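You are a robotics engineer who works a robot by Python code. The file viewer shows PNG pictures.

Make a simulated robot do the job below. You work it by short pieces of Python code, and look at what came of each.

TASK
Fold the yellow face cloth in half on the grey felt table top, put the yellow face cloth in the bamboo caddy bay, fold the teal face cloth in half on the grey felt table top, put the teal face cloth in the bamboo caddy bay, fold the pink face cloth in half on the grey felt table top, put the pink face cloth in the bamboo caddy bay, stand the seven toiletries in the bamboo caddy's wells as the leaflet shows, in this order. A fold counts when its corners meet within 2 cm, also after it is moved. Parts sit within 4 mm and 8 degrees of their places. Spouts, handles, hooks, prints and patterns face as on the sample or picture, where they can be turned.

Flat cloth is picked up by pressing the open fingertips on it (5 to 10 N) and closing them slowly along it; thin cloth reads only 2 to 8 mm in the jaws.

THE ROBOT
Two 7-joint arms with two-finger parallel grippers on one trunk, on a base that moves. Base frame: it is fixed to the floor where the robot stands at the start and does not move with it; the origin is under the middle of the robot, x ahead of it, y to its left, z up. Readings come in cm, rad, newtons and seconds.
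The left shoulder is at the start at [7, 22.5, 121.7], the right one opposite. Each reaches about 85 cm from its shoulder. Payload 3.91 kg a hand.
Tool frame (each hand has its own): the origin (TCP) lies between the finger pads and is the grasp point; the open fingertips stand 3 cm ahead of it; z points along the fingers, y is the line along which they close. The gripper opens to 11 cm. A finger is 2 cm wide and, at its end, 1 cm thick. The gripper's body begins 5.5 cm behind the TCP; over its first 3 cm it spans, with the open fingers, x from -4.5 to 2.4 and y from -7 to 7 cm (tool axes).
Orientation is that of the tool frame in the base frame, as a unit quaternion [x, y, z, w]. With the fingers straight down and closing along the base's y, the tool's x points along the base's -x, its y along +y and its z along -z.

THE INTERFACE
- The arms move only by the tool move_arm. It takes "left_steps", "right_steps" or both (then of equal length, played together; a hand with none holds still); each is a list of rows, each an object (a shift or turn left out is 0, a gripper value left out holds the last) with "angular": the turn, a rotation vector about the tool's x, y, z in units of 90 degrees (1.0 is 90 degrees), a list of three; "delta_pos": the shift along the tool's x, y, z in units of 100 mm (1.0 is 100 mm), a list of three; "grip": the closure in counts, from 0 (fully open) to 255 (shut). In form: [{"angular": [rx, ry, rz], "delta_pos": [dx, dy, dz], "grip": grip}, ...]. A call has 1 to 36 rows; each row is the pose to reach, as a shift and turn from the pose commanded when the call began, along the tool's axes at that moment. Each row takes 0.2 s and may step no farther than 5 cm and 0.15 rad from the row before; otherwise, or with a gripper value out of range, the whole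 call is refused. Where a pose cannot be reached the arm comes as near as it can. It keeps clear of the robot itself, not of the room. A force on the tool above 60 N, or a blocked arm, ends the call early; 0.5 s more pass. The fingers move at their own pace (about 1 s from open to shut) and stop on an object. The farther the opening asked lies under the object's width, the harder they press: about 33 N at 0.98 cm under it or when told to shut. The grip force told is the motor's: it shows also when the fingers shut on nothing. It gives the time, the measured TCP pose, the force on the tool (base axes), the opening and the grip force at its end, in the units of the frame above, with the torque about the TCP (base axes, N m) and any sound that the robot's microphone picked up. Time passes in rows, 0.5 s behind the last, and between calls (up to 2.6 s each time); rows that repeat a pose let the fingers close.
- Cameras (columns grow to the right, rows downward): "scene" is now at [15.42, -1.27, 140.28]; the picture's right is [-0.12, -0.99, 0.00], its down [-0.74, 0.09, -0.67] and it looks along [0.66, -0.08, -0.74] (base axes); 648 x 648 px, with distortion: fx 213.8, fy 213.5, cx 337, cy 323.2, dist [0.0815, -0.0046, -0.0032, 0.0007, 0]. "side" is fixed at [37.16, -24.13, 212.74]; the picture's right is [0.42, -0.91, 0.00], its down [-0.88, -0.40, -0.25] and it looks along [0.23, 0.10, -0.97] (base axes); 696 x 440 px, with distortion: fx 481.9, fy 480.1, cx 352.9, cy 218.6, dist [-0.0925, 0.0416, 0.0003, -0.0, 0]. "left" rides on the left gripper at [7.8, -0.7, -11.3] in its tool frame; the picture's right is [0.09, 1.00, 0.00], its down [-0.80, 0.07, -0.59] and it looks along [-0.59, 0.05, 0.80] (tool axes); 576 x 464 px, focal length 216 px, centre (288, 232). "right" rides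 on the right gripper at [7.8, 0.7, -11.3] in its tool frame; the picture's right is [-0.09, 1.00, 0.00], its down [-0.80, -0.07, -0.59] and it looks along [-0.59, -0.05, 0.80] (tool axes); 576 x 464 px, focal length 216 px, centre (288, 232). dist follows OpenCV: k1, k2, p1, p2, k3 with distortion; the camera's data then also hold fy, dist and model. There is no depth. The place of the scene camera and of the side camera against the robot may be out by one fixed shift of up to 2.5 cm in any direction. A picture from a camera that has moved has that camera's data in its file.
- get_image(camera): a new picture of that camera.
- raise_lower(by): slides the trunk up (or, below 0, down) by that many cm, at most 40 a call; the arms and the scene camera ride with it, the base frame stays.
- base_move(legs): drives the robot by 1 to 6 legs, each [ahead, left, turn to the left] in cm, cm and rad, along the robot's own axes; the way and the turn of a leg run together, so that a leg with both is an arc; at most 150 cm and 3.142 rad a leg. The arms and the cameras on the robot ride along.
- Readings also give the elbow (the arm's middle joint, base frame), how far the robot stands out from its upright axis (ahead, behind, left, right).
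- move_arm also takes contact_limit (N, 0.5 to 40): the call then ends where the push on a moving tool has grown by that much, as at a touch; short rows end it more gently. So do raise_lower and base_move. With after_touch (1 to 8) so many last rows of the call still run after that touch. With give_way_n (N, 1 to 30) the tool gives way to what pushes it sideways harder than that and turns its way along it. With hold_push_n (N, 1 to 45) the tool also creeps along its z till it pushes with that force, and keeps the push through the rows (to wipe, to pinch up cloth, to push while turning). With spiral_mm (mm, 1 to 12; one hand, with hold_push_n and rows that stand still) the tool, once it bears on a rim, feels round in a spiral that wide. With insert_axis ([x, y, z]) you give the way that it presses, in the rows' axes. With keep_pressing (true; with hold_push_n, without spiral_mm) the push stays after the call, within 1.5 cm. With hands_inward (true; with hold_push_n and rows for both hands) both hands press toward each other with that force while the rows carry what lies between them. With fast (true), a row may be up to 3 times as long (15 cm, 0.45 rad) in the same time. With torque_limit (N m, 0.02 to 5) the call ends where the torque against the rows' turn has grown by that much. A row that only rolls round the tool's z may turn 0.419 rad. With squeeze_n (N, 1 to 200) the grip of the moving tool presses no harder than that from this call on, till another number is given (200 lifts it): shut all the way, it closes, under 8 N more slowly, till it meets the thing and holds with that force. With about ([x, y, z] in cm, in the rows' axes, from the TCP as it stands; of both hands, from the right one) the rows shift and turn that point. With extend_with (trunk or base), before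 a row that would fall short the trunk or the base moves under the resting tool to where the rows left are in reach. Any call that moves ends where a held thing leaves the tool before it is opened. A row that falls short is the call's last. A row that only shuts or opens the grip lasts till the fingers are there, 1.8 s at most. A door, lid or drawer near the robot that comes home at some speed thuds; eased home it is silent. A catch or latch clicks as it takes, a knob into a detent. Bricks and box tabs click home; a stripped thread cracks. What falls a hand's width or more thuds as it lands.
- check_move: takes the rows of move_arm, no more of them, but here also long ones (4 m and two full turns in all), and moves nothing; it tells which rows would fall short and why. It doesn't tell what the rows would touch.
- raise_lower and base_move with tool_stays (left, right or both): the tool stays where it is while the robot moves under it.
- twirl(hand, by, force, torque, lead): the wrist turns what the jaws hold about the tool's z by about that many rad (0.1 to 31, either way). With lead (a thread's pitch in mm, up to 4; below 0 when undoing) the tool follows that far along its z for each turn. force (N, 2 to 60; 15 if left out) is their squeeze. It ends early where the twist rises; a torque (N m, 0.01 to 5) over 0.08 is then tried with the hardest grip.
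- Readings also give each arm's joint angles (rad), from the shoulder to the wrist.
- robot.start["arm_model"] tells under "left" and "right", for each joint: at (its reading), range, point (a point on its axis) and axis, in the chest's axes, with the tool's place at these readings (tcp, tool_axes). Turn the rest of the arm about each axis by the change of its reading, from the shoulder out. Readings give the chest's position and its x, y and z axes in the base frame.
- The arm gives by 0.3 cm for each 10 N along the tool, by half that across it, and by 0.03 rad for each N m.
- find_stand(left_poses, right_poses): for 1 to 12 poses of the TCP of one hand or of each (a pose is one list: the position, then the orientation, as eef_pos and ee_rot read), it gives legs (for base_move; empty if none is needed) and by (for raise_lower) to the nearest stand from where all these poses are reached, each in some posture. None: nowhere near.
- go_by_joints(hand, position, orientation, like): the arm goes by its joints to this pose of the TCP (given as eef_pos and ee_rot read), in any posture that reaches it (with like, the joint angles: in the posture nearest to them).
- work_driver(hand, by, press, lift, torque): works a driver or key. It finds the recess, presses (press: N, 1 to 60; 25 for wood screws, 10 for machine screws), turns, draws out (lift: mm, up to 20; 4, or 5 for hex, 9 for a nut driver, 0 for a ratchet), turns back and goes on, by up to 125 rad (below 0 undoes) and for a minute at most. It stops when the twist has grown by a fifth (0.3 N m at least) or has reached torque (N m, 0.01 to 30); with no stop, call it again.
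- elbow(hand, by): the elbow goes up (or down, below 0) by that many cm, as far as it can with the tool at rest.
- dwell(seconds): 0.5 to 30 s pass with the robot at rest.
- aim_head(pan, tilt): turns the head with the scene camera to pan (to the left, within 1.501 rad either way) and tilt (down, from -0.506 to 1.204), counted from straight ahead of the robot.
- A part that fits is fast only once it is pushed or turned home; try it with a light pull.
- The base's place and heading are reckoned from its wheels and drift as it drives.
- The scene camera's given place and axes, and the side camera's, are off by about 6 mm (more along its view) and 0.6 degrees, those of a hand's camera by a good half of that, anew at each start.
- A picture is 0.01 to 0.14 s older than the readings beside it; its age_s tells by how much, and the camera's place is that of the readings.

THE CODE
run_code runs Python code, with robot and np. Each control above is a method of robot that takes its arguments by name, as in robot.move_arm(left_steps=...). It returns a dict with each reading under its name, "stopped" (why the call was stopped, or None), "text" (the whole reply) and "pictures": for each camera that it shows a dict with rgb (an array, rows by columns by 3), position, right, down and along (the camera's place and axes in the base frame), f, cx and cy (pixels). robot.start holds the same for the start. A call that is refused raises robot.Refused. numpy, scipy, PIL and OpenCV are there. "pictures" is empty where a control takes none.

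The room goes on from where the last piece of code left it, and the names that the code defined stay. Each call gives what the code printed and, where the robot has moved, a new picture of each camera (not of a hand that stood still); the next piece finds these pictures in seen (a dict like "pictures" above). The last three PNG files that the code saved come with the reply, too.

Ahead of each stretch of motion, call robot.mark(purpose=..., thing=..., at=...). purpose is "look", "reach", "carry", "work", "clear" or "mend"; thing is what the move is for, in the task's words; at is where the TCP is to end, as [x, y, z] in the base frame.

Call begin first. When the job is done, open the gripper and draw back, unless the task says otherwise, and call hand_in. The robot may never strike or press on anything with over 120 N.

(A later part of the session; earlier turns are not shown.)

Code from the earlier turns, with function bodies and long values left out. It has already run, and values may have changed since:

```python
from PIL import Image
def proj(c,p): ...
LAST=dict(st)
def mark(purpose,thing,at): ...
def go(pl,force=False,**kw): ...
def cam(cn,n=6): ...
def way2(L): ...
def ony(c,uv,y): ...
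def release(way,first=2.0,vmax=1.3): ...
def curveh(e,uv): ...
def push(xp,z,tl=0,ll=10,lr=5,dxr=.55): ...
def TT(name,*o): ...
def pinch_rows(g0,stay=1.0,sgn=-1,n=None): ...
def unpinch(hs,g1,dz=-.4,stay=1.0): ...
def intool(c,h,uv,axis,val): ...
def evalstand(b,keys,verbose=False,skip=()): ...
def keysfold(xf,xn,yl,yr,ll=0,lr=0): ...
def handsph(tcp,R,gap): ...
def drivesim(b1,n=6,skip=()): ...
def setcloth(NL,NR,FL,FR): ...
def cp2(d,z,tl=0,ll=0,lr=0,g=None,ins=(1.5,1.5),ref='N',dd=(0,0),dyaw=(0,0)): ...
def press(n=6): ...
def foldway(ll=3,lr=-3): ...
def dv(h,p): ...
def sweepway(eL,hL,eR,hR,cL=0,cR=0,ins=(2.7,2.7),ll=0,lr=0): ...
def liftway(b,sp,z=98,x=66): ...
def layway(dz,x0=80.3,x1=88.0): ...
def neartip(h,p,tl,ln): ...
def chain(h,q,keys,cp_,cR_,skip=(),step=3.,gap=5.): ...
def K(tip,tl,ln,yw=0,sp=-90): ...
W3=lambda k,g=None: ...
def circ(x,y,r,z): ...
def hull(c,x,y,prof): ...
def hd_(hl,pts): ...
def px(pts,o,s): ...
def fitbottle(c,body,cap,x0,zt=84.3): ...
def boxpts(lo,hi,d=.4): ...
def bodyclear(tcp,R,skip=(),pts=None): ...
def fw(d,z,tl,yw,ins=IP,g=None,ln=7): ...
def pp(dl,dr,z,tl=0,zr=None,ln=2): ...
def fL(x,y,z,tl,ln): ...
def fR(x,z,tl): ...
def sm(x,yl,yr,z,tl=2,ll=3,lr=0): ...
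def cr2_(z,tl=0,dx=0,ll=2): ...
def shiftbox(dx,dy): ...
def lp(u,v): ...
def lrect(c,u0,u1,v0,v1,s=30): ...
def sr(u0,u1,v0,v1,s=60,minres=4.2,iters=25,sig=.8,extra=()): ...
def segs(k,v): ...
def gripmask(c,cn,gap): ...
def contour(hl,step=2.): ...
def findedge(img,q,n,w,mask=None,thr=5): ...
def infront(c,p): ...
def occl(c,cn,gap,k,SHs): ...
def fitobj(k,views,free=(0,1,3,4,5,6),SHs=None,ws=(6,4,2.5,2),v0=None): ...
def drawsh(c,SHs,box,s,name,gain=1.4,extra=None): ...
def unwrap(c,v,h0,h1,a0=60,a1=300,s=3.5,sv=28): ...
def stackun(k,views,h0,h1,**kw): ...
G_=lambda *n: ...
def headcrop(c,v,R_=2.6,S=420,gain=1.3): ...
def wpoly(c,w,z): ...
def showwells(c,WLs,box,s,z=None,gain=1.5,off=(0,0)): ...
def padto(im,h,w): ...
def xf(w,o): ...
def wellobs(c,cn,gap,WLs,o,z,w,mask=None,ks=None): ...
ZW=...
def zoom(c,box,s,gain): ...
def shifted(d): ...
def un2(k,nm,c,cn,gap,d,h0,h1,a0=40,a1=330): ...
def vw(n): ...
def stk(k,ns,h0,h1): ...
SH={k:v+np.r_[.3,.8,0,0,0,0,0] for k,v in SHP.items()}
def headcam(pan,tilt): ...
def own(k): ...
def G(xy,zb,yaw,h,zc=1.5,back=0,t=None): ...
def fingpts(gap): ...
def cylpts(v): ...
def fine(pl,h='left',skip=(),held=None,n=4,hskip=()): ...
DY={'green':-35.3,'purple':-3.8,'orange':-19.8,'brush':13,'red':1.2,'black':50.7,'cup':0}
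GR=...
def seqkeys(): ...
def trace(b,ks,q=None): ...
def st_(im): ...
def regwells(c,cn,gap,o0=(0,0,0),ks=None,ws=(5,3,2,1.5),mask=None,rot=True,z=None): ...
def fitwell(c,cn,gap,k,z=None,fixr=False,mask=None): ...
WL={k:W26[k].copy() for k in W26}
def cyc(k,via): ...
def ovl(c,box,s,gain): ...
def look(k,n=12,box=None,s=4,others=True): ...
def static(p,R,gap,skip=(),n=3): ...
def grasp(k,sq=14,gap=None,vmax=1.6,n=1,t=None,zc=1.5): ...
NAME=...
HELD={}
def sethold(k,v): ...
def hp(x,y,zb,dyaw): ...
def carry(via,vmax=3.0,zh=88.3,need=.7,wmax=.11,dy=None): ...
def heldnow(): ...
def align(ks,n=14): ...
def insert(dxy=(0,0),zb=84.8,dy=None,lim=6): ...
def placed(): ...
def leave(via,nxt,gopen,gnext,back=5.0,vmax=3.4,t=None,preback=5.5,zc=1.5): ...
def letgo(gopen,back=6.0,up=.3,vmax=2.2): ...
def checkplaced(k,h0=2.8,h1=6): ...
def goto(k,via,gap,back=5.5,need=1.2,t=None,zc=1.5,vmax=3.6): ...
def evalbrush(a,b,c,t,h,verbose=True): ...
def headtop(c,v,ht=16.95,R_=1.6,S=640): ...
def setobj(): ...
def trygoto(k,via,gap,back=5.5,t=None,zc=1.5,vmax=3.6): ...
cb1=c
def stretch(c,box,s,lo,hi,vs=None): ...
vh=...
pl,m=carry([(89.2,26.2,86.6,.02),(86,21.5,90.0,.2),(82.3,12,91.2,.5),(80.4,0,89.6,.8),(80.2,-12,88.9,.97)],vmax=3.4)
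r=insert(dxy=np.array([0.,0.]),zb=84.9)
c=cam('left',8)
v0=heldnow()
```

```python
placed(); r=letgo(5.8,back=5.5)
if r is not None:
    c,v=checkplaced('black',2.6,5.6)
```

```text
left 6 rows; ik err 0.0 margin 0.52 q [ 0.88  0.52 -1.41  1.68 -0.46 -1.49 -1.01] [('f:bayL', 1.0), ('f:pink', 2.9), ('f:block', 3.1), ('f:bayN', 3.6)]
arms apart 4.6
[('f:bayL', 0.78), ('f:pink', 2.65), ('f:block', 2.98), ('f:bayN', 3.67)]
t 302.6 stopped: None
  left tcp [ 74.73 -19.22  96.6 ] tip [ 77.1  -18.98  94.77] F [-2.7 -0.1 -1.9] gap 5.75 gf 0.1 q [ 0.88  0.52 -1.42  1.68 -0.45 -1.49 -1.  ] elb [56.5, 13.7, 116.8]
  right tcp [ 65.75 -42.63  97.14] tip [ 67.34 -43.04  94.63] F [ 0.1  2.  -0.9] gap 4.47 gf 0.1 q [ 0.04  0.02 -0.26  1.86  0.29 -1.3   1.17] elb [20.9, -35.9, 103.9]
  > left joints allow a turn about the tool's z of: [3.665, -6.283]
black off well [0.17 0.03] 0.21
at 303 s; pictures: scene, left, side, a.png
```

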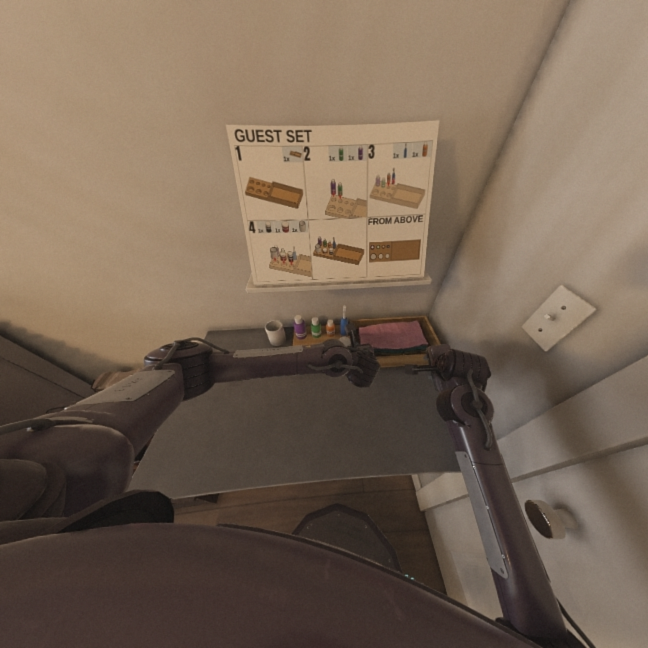

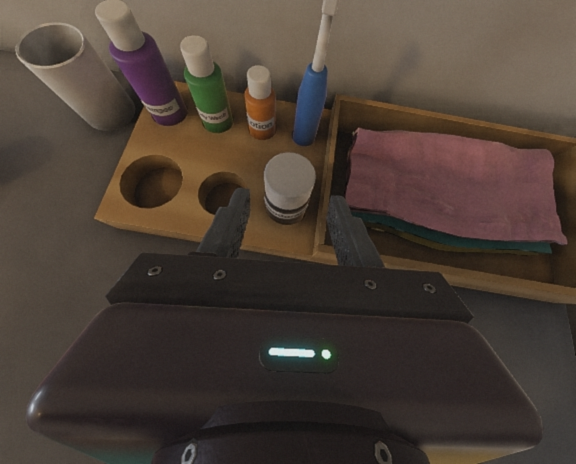

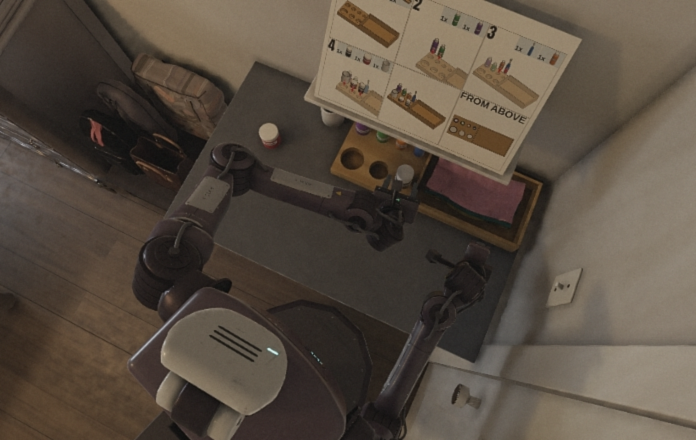

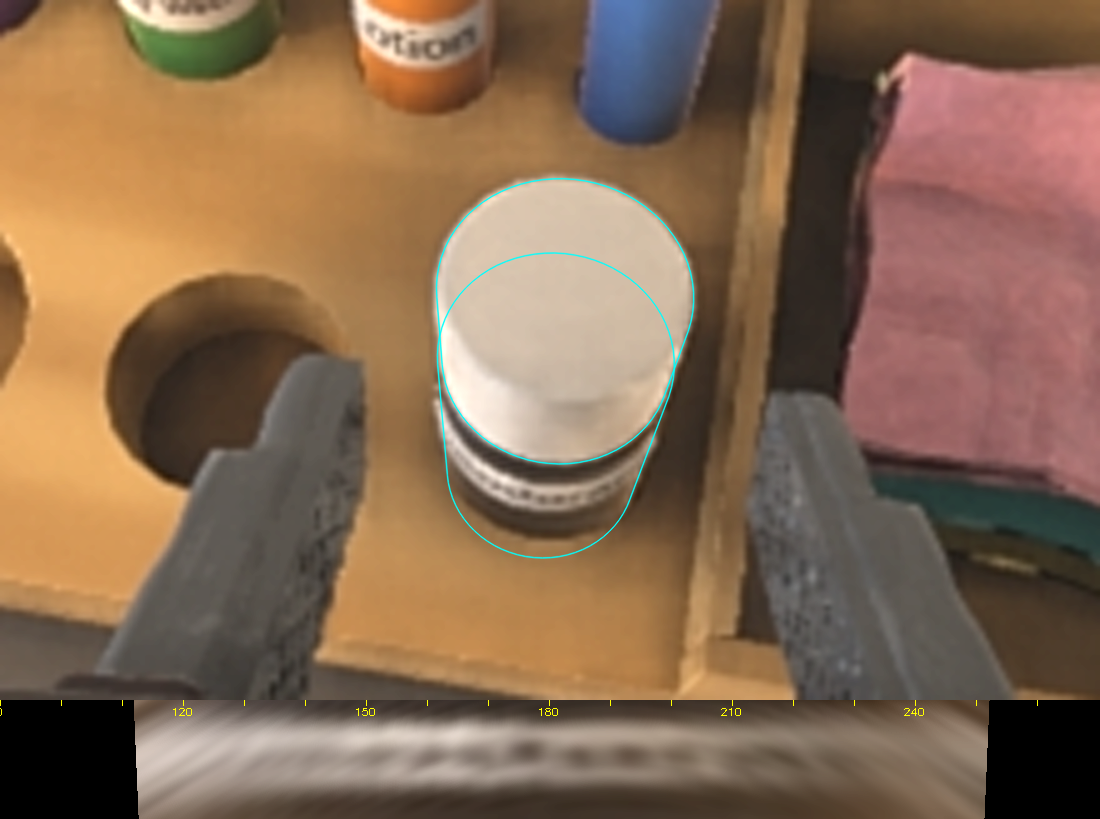

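```python
GR['red']={'h':4.9,'yp':-3}
w=WL['red']
for yw in (-8,-1.3,5):
    p,R=G(w[:2],85.05,yw,4.9); static(p,R,5.7,skip=own('red'))
via=[K([75.2,-10,95.3],52,0,3,-180),K([73.4,8,94.0],52,0,-1,-180)]
r=goto('red',via,7.4,back=6.0)
if r is not None:
    c,v=look('red')
    Image.fromarray(unwrap(c,v,1.0,4.0,80,280,5,50)).save('b.png')
```

```text
[('f:black', 0.4), ('f:black^', 0.5), ('f:block', 0.74)]
[('f:black', 0.44), ('f:black^', 0.52), ('f:block', 0.74)]
[('f:black', 0.41), ('f:black^', 0.49), ('f:block', 0.74)]
left 14 rows; ik err 0.02 margin 0.24 q [ 1.05  1.67 -2.12  2.01  0.45 -0.51 -1.6 ] [('f:black^', 2.1), ('f:red^', 2.3), ('f:black', 3.8), ('f:red', 4.0)]
arms apart 5.8
[('f:black^', 2.0), ('f:red^', 2.16), ('f:black', 3.54), ('f:red', 3.86)]
t 306.0 stopped: None
  left tcp [70.95 20.64 93.71] tip [73.3  20.51 91.85] F [-2.6 -0.5 -1.1] gap 7.36 gf 0.1 q [ 1.14  1.67 -2.21  2.    0.45 -0.51 -1.6 ] elb [40.3, 37.0, 133.4]
  right tcp [ 65.76 -42.55  97.16] tip [ 67.35 -42.97  94.65] F [ 0.8  2.2 -0.5] gap 4.47 gf 0.1 q [ 0.04  0.02 -0.25  1.85  0.29 -1.3   1.17] elb [21.0, -35.7, 104.1]
  > left joints allow a turn about the tool's z of: [1.396, -4.538]
red [76.92 20.25] moved [-0.03  0.08] 0.63 [34, 93]
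at 306 s; pictures: scene, left, side, a.png, b.png
```

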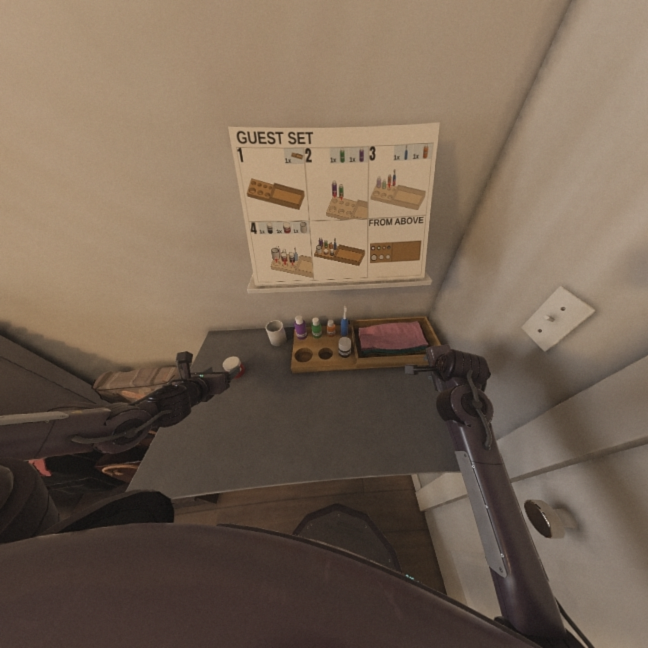

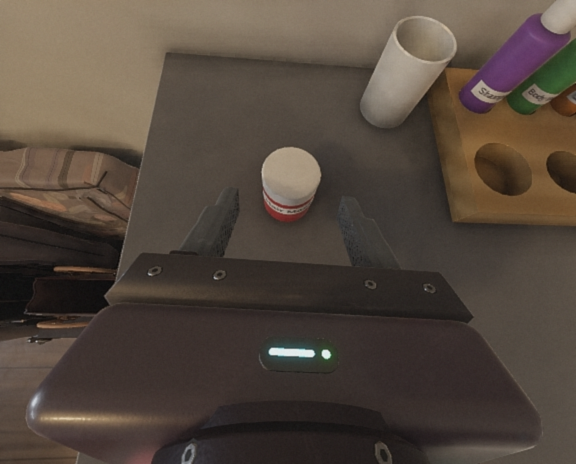

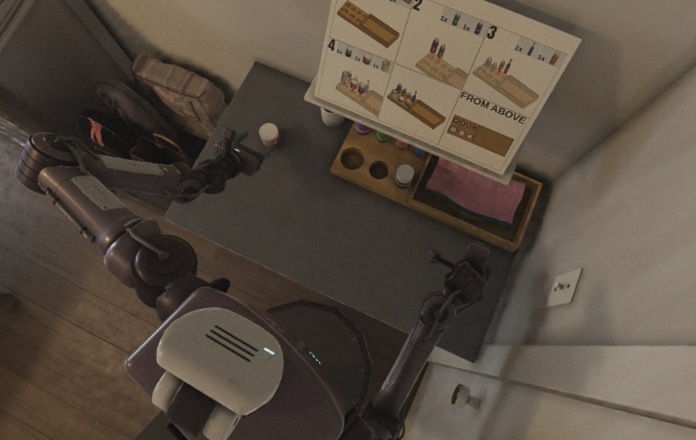

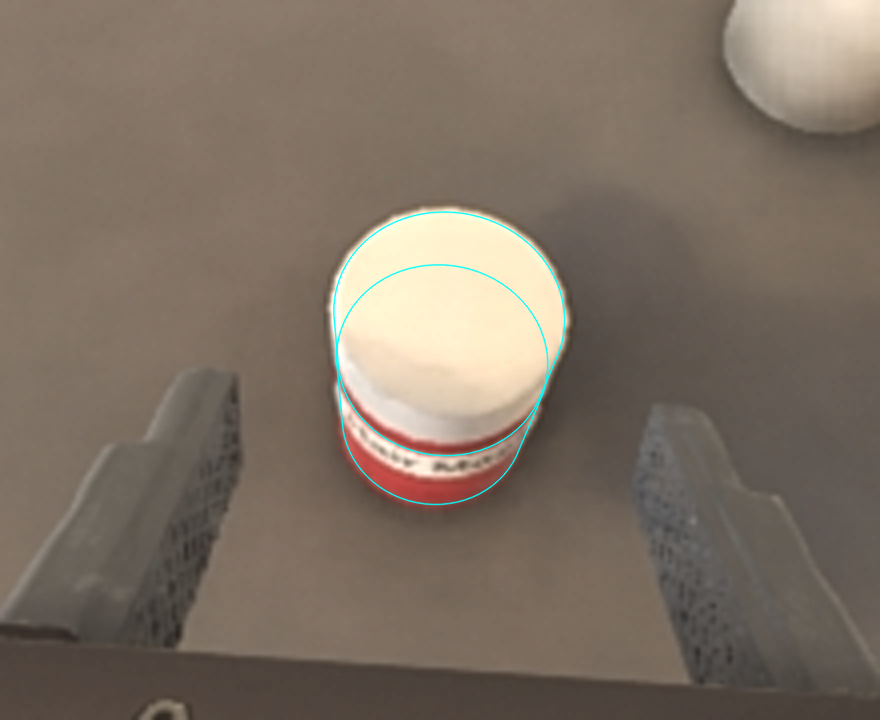

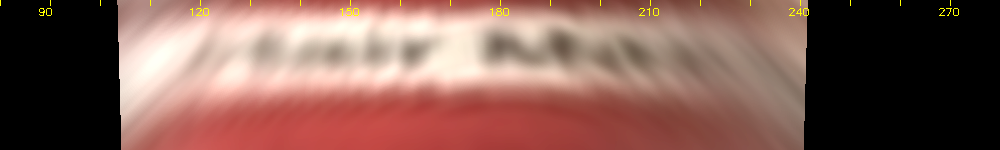

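```python
cr1=c
v0=v.copy(); v0[4]=4.5; v0[6]=6.4; v0[5]=2.48; v0[3]=2.55
v3,obs,e=fitobj('red',[(c,'left',LAST['left_finger_gap'])],free=(0,1,4,5,6),v0=v0,ws=(3,2,1.5)); print(v3,e,[len(o[2]) for o in obs])
v4,obs,e=fitobj('red',[(c,'left',LAST['left_finger_gap'])],v0=v3,ws=(2,1.5)); print(v4,e,[len(o[2]) for o in obs])
Image.fromarray(np.hstack([stretch(c,(248,140,333,235),9,20,200,{'red':v3}),stretch(c,(248,140,333,235),9,20,200)])).save('a.png')
```

```text
[76.83 20.26 84.3   2.55  4.78  2.57  6.18] 0.11 [38, 94]
[76.88 20.26 84.3   2.59  4.68  2.58  6.09] 0.11 [37, 94]
at 306 s; pictures: a.png
```

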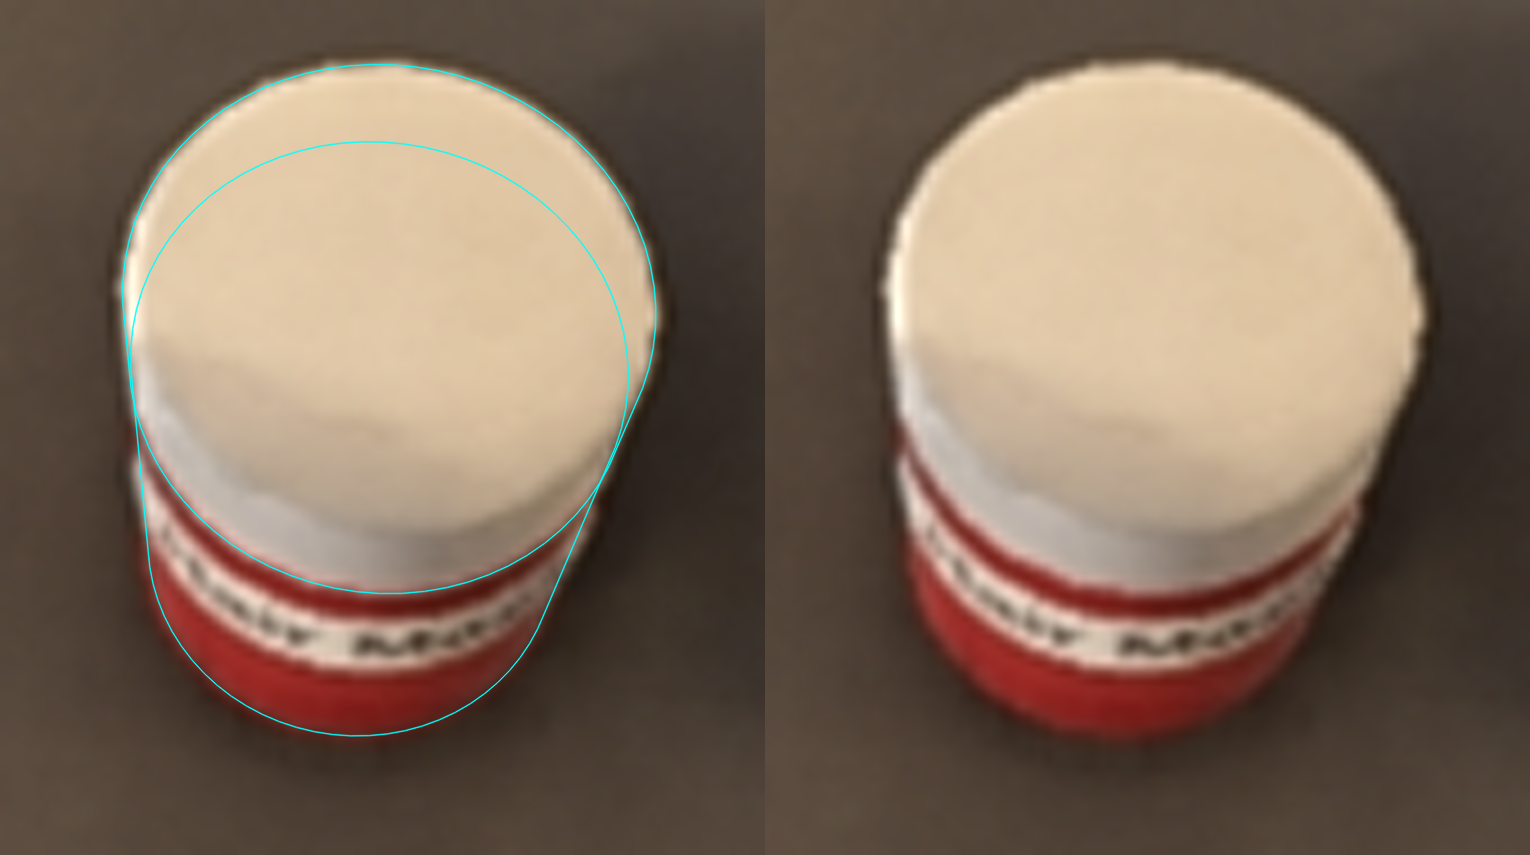

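```python
SH['red']=(v3+v4)/2; setobj(); GR['red']={'h':4.8,'yp':-3}
r=grasp('red')
if r is not None:
    c,vh=look('red',box=(200,110,380,270),s=5.5)
    Image.fromarray(np.vstack([unwrap(cr1,SH['red'],1.5,4.5,90,270,6,60),unwrap(c,vh,1.5,4.5,90,270,6,60)])).save('b.png')
```

```text
left 6 rows; ik err 0.0 margin 0.43 q [ 1.05  1.47 -2.11  1.78  0.41 -0.5  -1.47] [('table', 5.5), ('f:cup', 11.8), ('f:block', 14.6), ('block', 15.8)]
arms apart 32.9
[('f:red^', 1.1), ('f:red', 1.1), ('f:table', 2.99), ('b:red^', 4.15)]
t 309.2 stopped: None
  left tcp [75.68 20.27 90.05] tip [78.04 20.15 88.21] F [-3.8 -0.7 -1. ] gap 5.1 gf 12.0 q [ 1.03  1.48 -2.09  1.78  0.42 -0.5  -1.48] elb [45.0, 35.1, 130.6]
  right tcp [ 65.76 -42.56  97.15] tip [ 67.35 -42.98  94.64] F [ 0.7  2.4 -0.6] gap 4.47 gf 0.0 q [ 0.04  0.02 -0.26  1.85  0.29 -1.3   1.17] elb [21.0, -35.8, 103.9]
  > left joints allow a turn about the tool's z of: [1.571, -4.363]
red [76.88 20.19] moved [ 0.03 -0.07] 0.28 [18, 66]
at 309 s; pictures: scene, left, side, a.png, b.png
```

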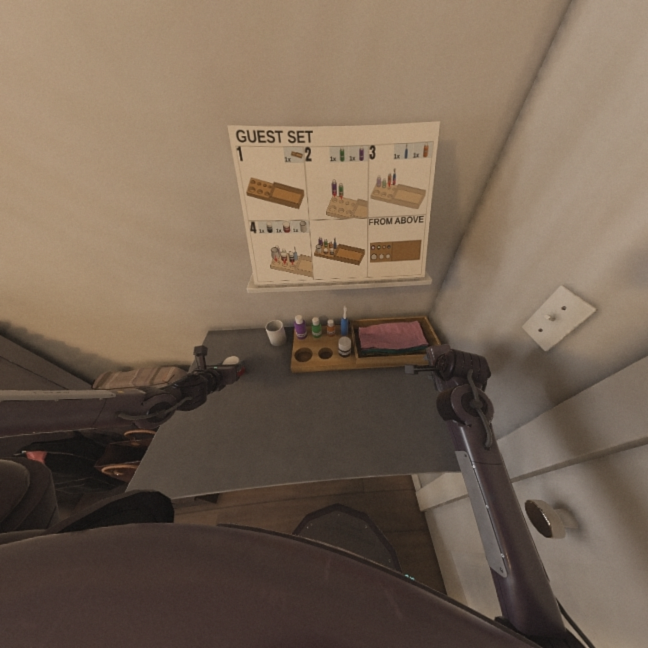

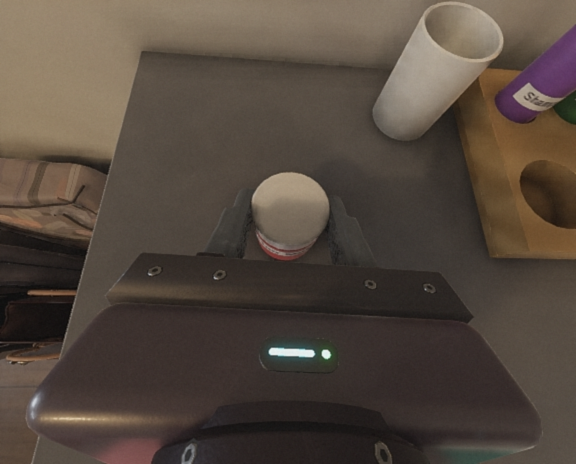

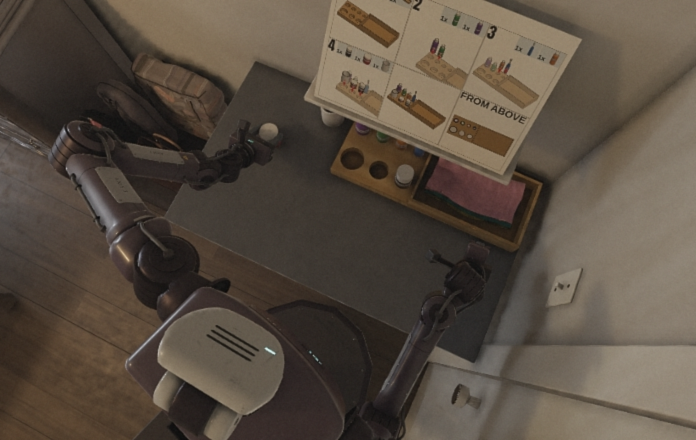

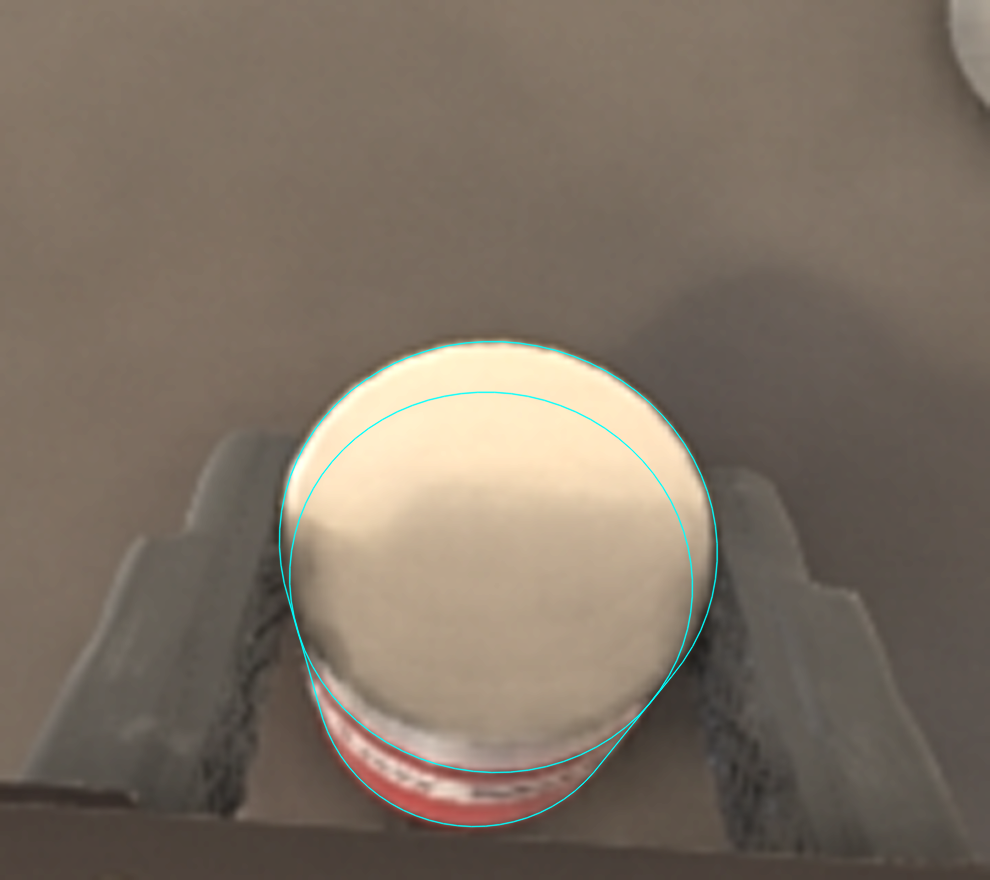

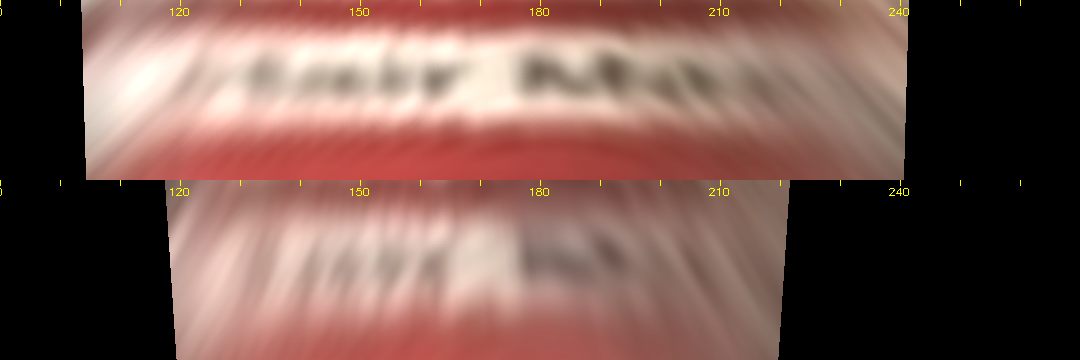

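```python
sethold('red',vh); DY['red']=2.0
pl,m=carry([(77.0,19.3,86.7,.05),(77.8,12,89.1,.3),(79.4,1,89.3,.7),(80.2,-8.0,88.9,.95)],vmax=3.2)
print([ (p+R@HELD['B']).round(1).tolist() for p,R,g in pl['left'][2]])
if m>.65:
    mark('carry',NAME['red'],pl['left'][2][-1][0]); r=go(pl)
    if r is not None: d=align(['cup'])
```

```text
left 13 rows; ik err 0.0 margin 0.49 q [ 1.04  0.77 -1.68  1.72 -0.25 -1.17 -1.09] [('f:black^', 1.3), ('f:black', 1.5), ('f:block', 4.1), ('black^', 5.3)]
arms apart 14.4
[('h:block', 0.8), ('f:black^', 0.84), ('f:black', 1.36), ('h:black', 2.3), ('h:black^', 2.39)]
[[76.9, 19.9, 85.5], [77.1, 18.8, 87.1], [77.3, 16.1, 88.4], [77.7, 12.8, 89.0], [78.1, 9.7, 89.2], [78.6, 6.7, 89.2], [79.1, 3.6, 89.3], [79.4, 0.6, 89.3], [79.8, -2.5, 89.2], [80.1, -5.6, 89.1], [80.2, -8.6, 88.8], [80.2, -10.6, 88.5], [80.2, -11.5, 88.3]]
t 312.3 stopped: None
  left tcp [ 78.95 -11.58  93.9 ] tip [ 81.31 -11.63  92.05] F [-2.4  0.3 -2.7] gap 5.1 gf 11.2 q [ 1.04  0.77 -1.68  1.73 -0.24 -1.17 -1.1 ] elb [57.2, 20.2, 121.9]
  right tcp [ 65.76 -42.6   97.15] tip [ 67.35 -43.02  94.64] F [ 1.   2.2 -0.2] gap 4.47 gf 0.1 q [ 0.04  0.03 -0.26  1.86  0.29 -1.31  1.17] elb [20.9, -35.9, 103.8]
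  > left joints allow a turn about the tool's z of: [3.142, -5.061]
held told [ 80.14 -11.61  88.15] seen [ 80.15 -11.59] 0.29
lean deg [ 0.15 -0.07] yaw 1.7
wells off [-0.   -0.04 -0.  ] [('cup', 47)] 0.11
to go [0.08 0.05]
at 312 s; pictures: scene, left, side, a.png
```

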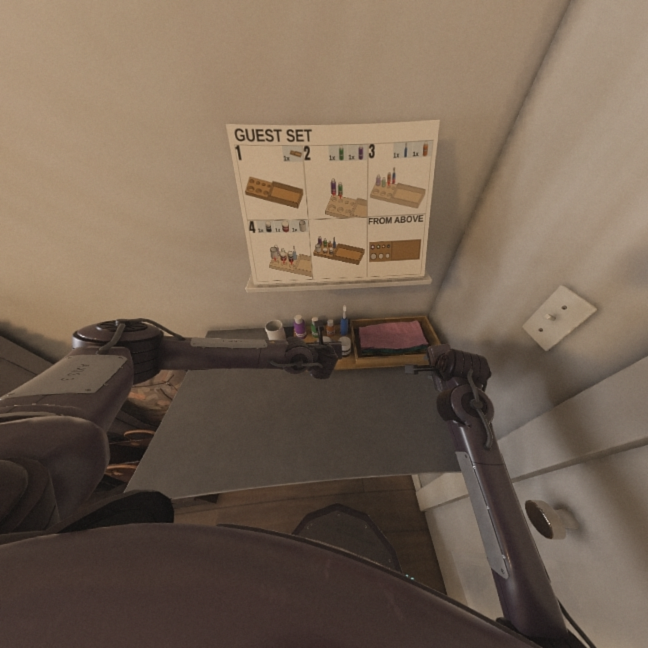

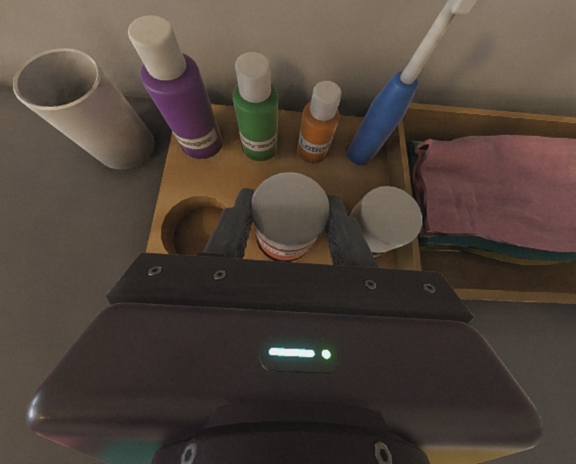

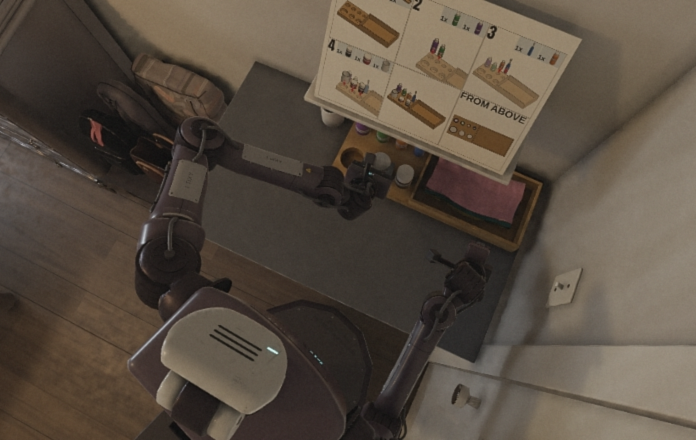

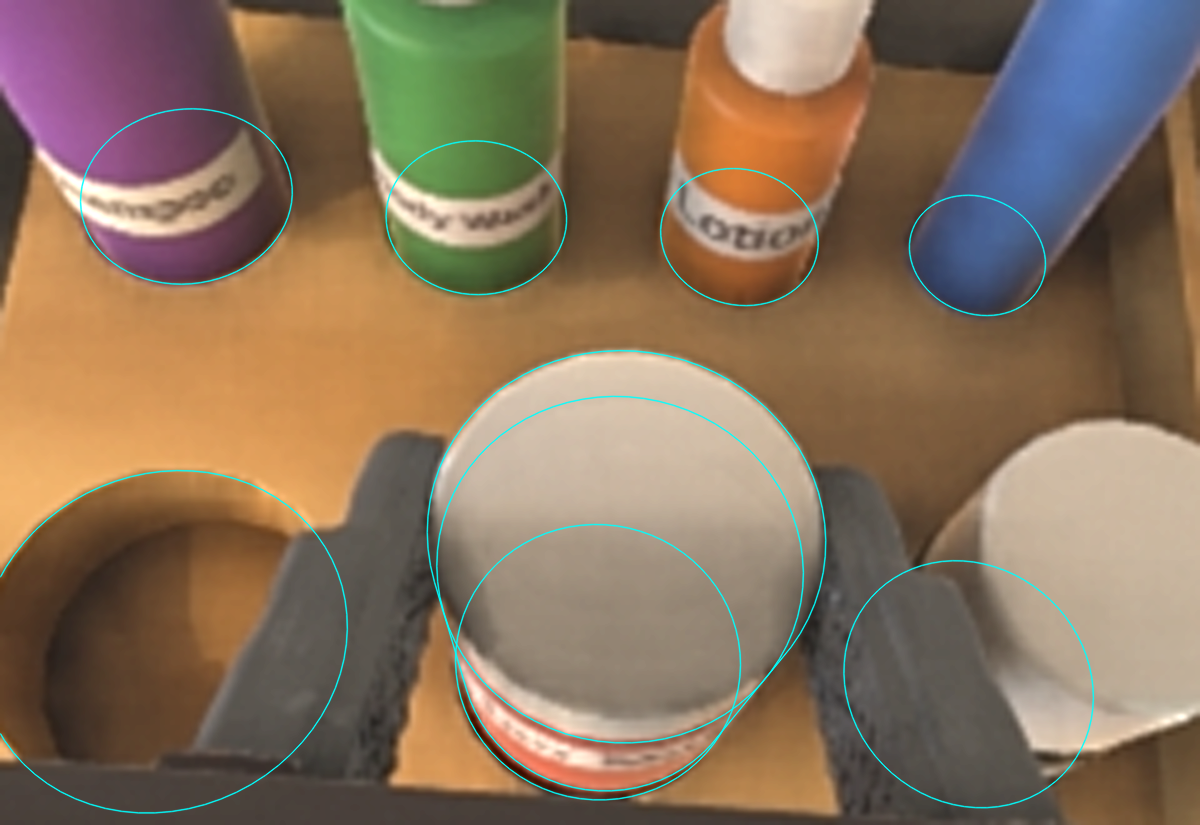

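```python
r=insert(dxy=np.array([-.05,-.07]),zb=84.85)
c=cam('left',8); v0=heldnow()
drawsh(c,{'red':v0},(170,110,410,270),5,'a.png',1.7,[wpoly(c,x_,ZW)[:,0,:] for x_ in WL.values() if infront(c,[x_[0],x_[1],ZW])]);
```

```text
[('f:block', 0.46), ('f:black', 0.68), ('f:black^', 0.77), ('b:black^', 3.12)]
t 315.2 stopped: stopped in row 11 (left hand): the force on the tool changed by as much as was asked; the commanded pose now lies on the row's line, as far along as the tool got
  left tcp [ 79.03 -11.48  90.84] tip [ 81.4  -11.51  89.01] F [-3.5  0.6 -1.4] gap 5.1 gf 11.8 q [ 1.06  0.72 -1.8   1.64 -0.13 -1.15 -1.1 ] elb [57.6, 18.8, 121.5]
  right tcp [ 65.78 -42.59  97.15] tip [ 67.37 -43.    94.64] F [0.5 2.4 0.1] gap 4.47 gf 0.1 q [ 0.04  0.03 -0.26  1.86  0.29 -1.31  1.17] elb [21.0, -35.9, 103.8]
  > left joints allow a turn about the tool's z of: [3.142, -5.061]
  > stopped in row 11 (left hand): the force on the tool changed by as much as was asked; the commanded pose now lies on the row's line, as far along as the tool got
bottom [ 80.26 -11.5   85.09]
at 315 s; pictures: scene, left, side, a.png
```

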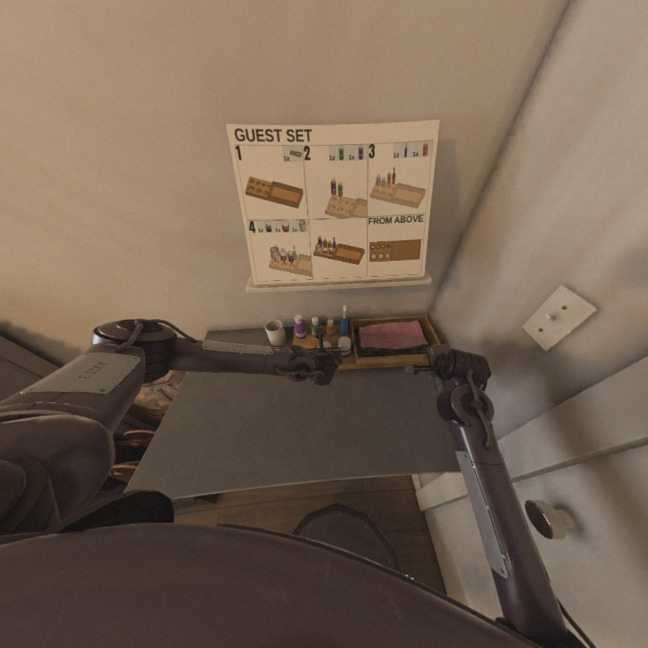

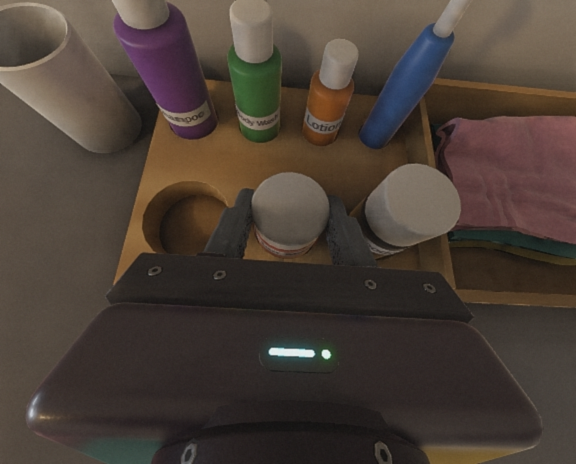

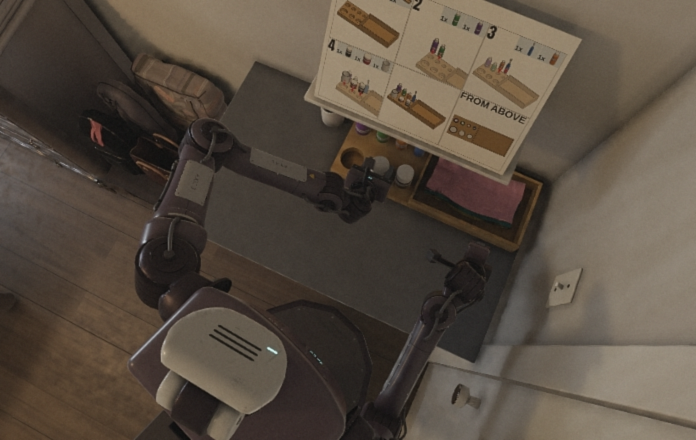

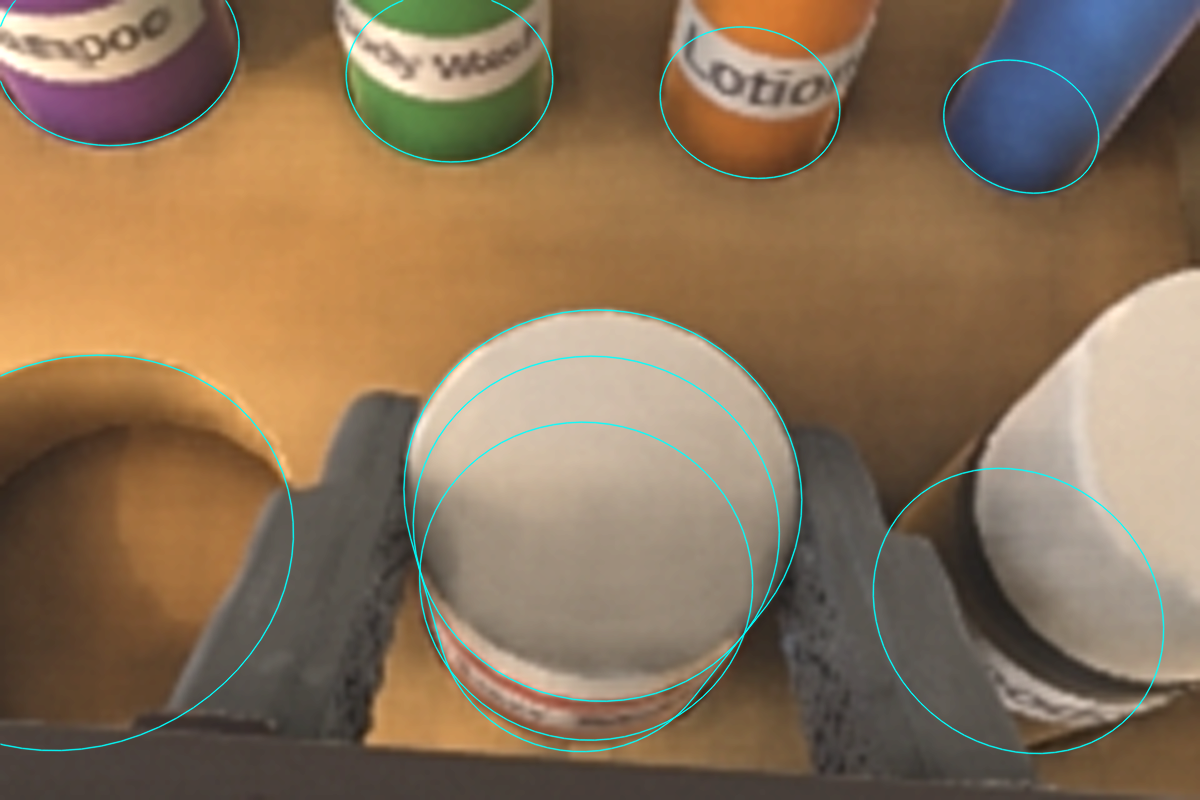

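```python
placed(); r=letgo(5.8,back=6.0)
if r is not None:
    c,v=checkplaced('red',1.8,4.5)
```

```text
left 6 rows; ik err 0.0 margin 0.64 q [ 1.03  0.81 -1.72  1.88 -0.2  -1.3  -1.09] [('f:black', 0.8), ('f:black^', 0.9), ('f:block', 0.9), ('black^', 3.3)]
arms apart 13.8
[('f:black', 0.39), ('f:black^', 0.48), ('f:block', 0.71), ('b:black^', 3.22)]
t 317.4 stopped: None
  left tcp [ 74.22 -11.48  94.83] tip [ 76.59 -11.51  92.99] F [-2.7  0.1 -1.6] gap 5.8 gf 0.1 q [ 1.03  0.81 -1.73  1.88 -0.19 -1.3  -1.09] elb [56.7, 21.2, 122.0]
  right tcp [ 65.77 -42.6   97.14] tip [ 67.36 -43.01  94.63] F [0.6 2.4 0.2] gap 4.47 gf 0.1 q [ 0.04  0.03 -0.26  1.86  0.29 -1.31  1.17] elb [21.0, -35.9, 103.8]
  > left joints allow a turn about the tool's z of: [3.316, -5.76]
red off well [0.04 0.01] 0.21
at 317 s; pictures: scene, left, side, a.png
```

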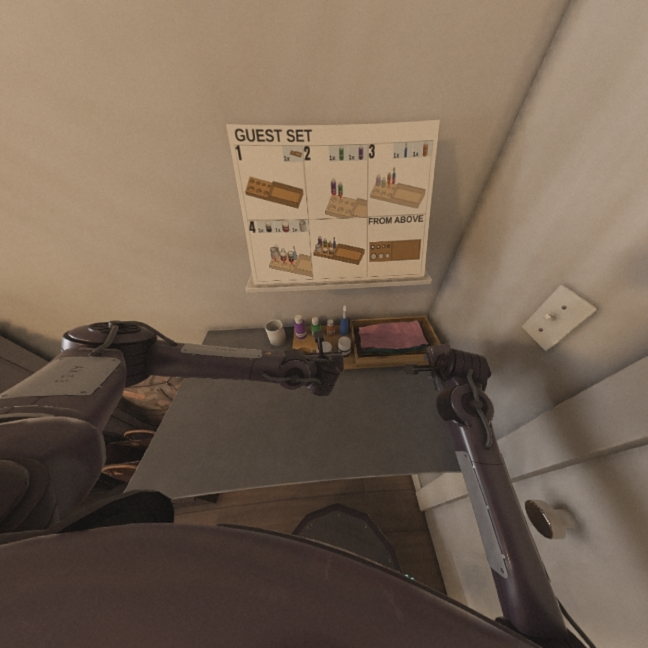

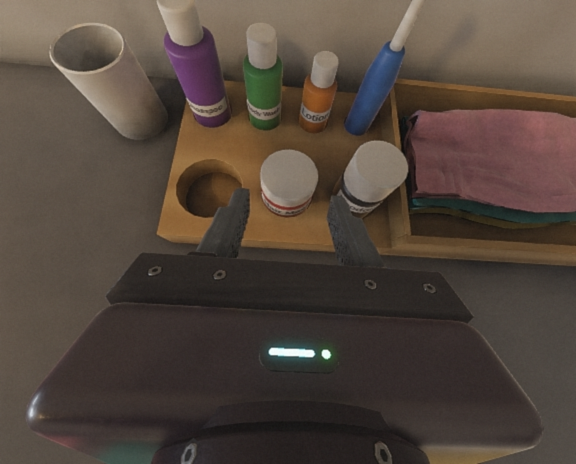

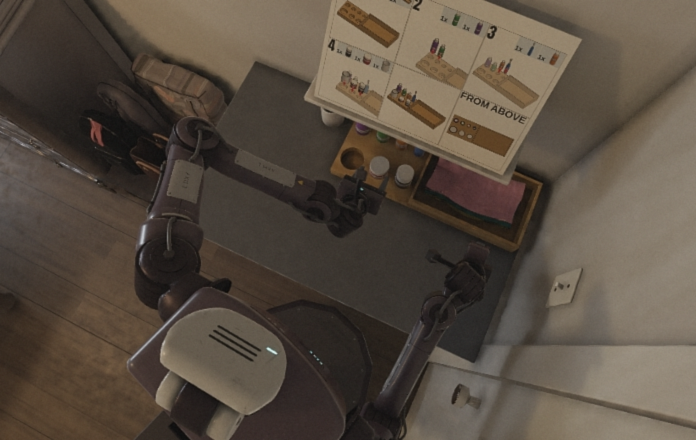

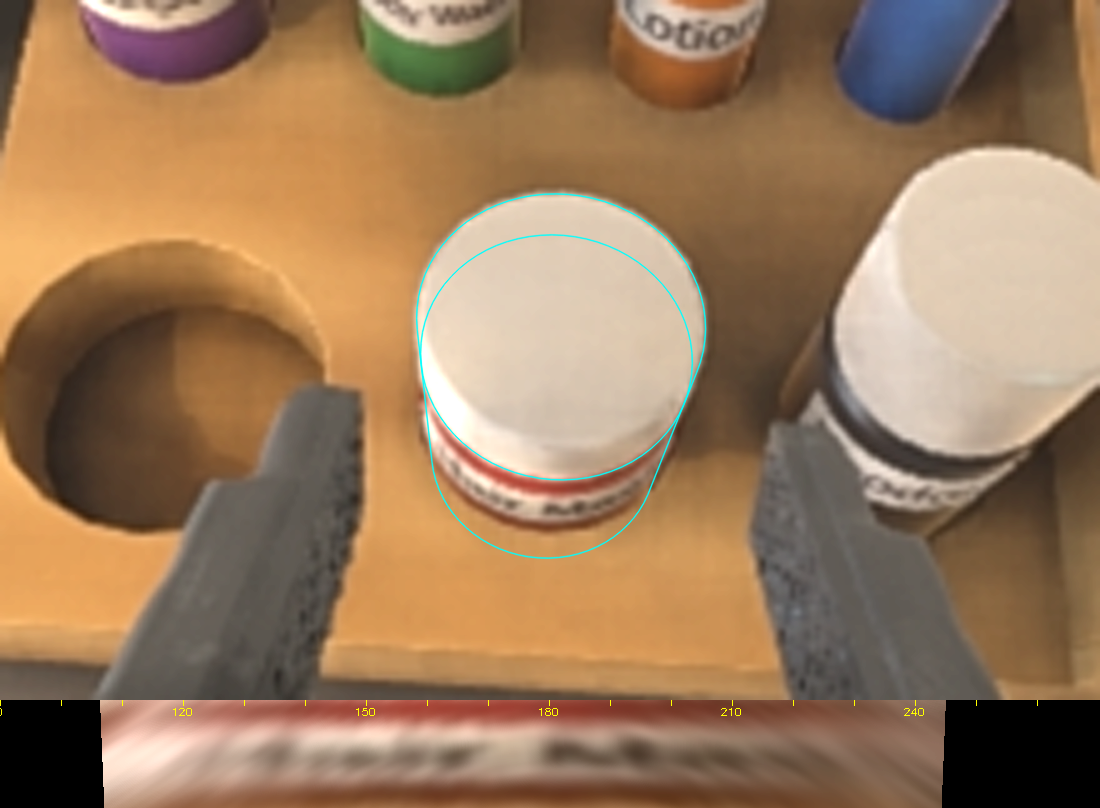

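```python
cr2=c
S_=dict(SH)
vc,obs,e=fitobj('cup',[(cb1,'left',6.84),(cr1,'left',7.36),(cr2,'left',5.8)],free=(0,1,3,5,6),SHs={'cup':SH['cup'],'purple':SH['purple']},ws=(6,4,2.5,2)); print(vc,e,[len(o[2]) for o in obs])
ims=[]
for cc in (cb1,cr1,cr2):
    u=proj(cc,vc[:3]+[0,0,4.5]).round().astype(int); y0=max(u[1]-75,0)
    ims.append(drawsh(cc,{'cup':vc},(u[0]-65,y0,u[0]+65,y0+140),4,None,1.5,[proj(cc,circ(vc[0],vc[1],vc[5],vc[2]+vc[6]))]))
Image.fromarray(np.hstack(ims)).save('a.png')
```

```text
[90.79  7.45 84.3   3.27  8.4   3.19  8.24] 0.28 [144, 159, 159]
at 317 s; pictures: a.png
```

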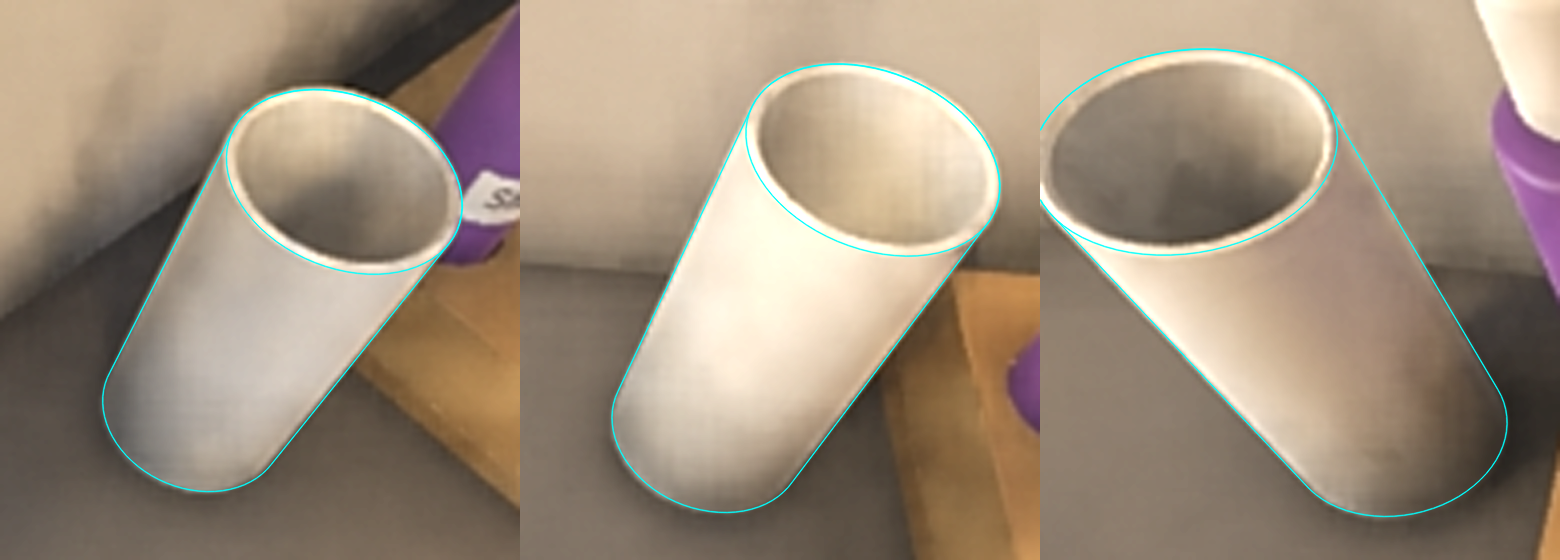

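```python
SH['cup']=vc.copy(); SH['cup'][3]=3.2; setobj(); GR['cup']={'h':6.9,'yp':-5}; DY['cup']=0
w=WL['cup']; v=SH['cup']
p,R=G(v[:2],v[2],-5,6.9); static(p,R,8.6,skip=own('cup'))
p,R=G(w[:2],85.05,-5,6.9); static(p,R,7.2,skip=own('cup'))
via=[K([78,-5,94.8],52,0,-2,-180),K([82,4.5,95.0],52,0,-4,-180)]
r=goto('cup',via,8.6,back=6.5)
if r is not None:
    c,v=look('cup')
```

```text
[('f:purple', 2.12), ('f:block', 2.39), ('f:purple^', 2.99)]
[('f:red^', 0.6), ('f:red', 0.87), ('f:block', 2.74)]
left 9 rows; ik err 0.0 margin 0.51 q [ 1.26  1.27 -1.94  1.78 -0.04 -0.67 -1.3 ] [('f:red^', 2.6), ('f:black^', 3.3), ('f:cup', 3.3), ('f:red', 3.5)]
arms apart 15.0
[('f:red^', 2.44), ('f:black^', 3.03), ('f:cup', 3.14), ('f:red', 3.31)]
t 319.5 stopped: None
  left tcp [84.59  8.08 96.21] tip [86.95  7.88 94.37] F [-2.1  0.4 -2.3] gap 8.61 gf 0.1 q [ 1.22  1.27 -1.9   1.78 -0.04 -0.68 -1.31] elb [50.6, 31.5, 129.5]
  right tcp [ 65.78 -42.55  97.16] tip [ 67.37 -42.97  94.65] F [ 0.6  2.3 -0.1] gap 4.47 gf 0.1 q [ 0.04  0.02 -0.26  1.86  0.29 -1.31  1.17] elb [21.0, -35.9, 103.8]
  > left joints allow a turn about the tool's z of: [1.92, -4.538]
cup [90.74  7.44] moved [-0.05 -0.01] 0.18 [129]
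at 320 s; pictures: scene, left, side, a.png
```

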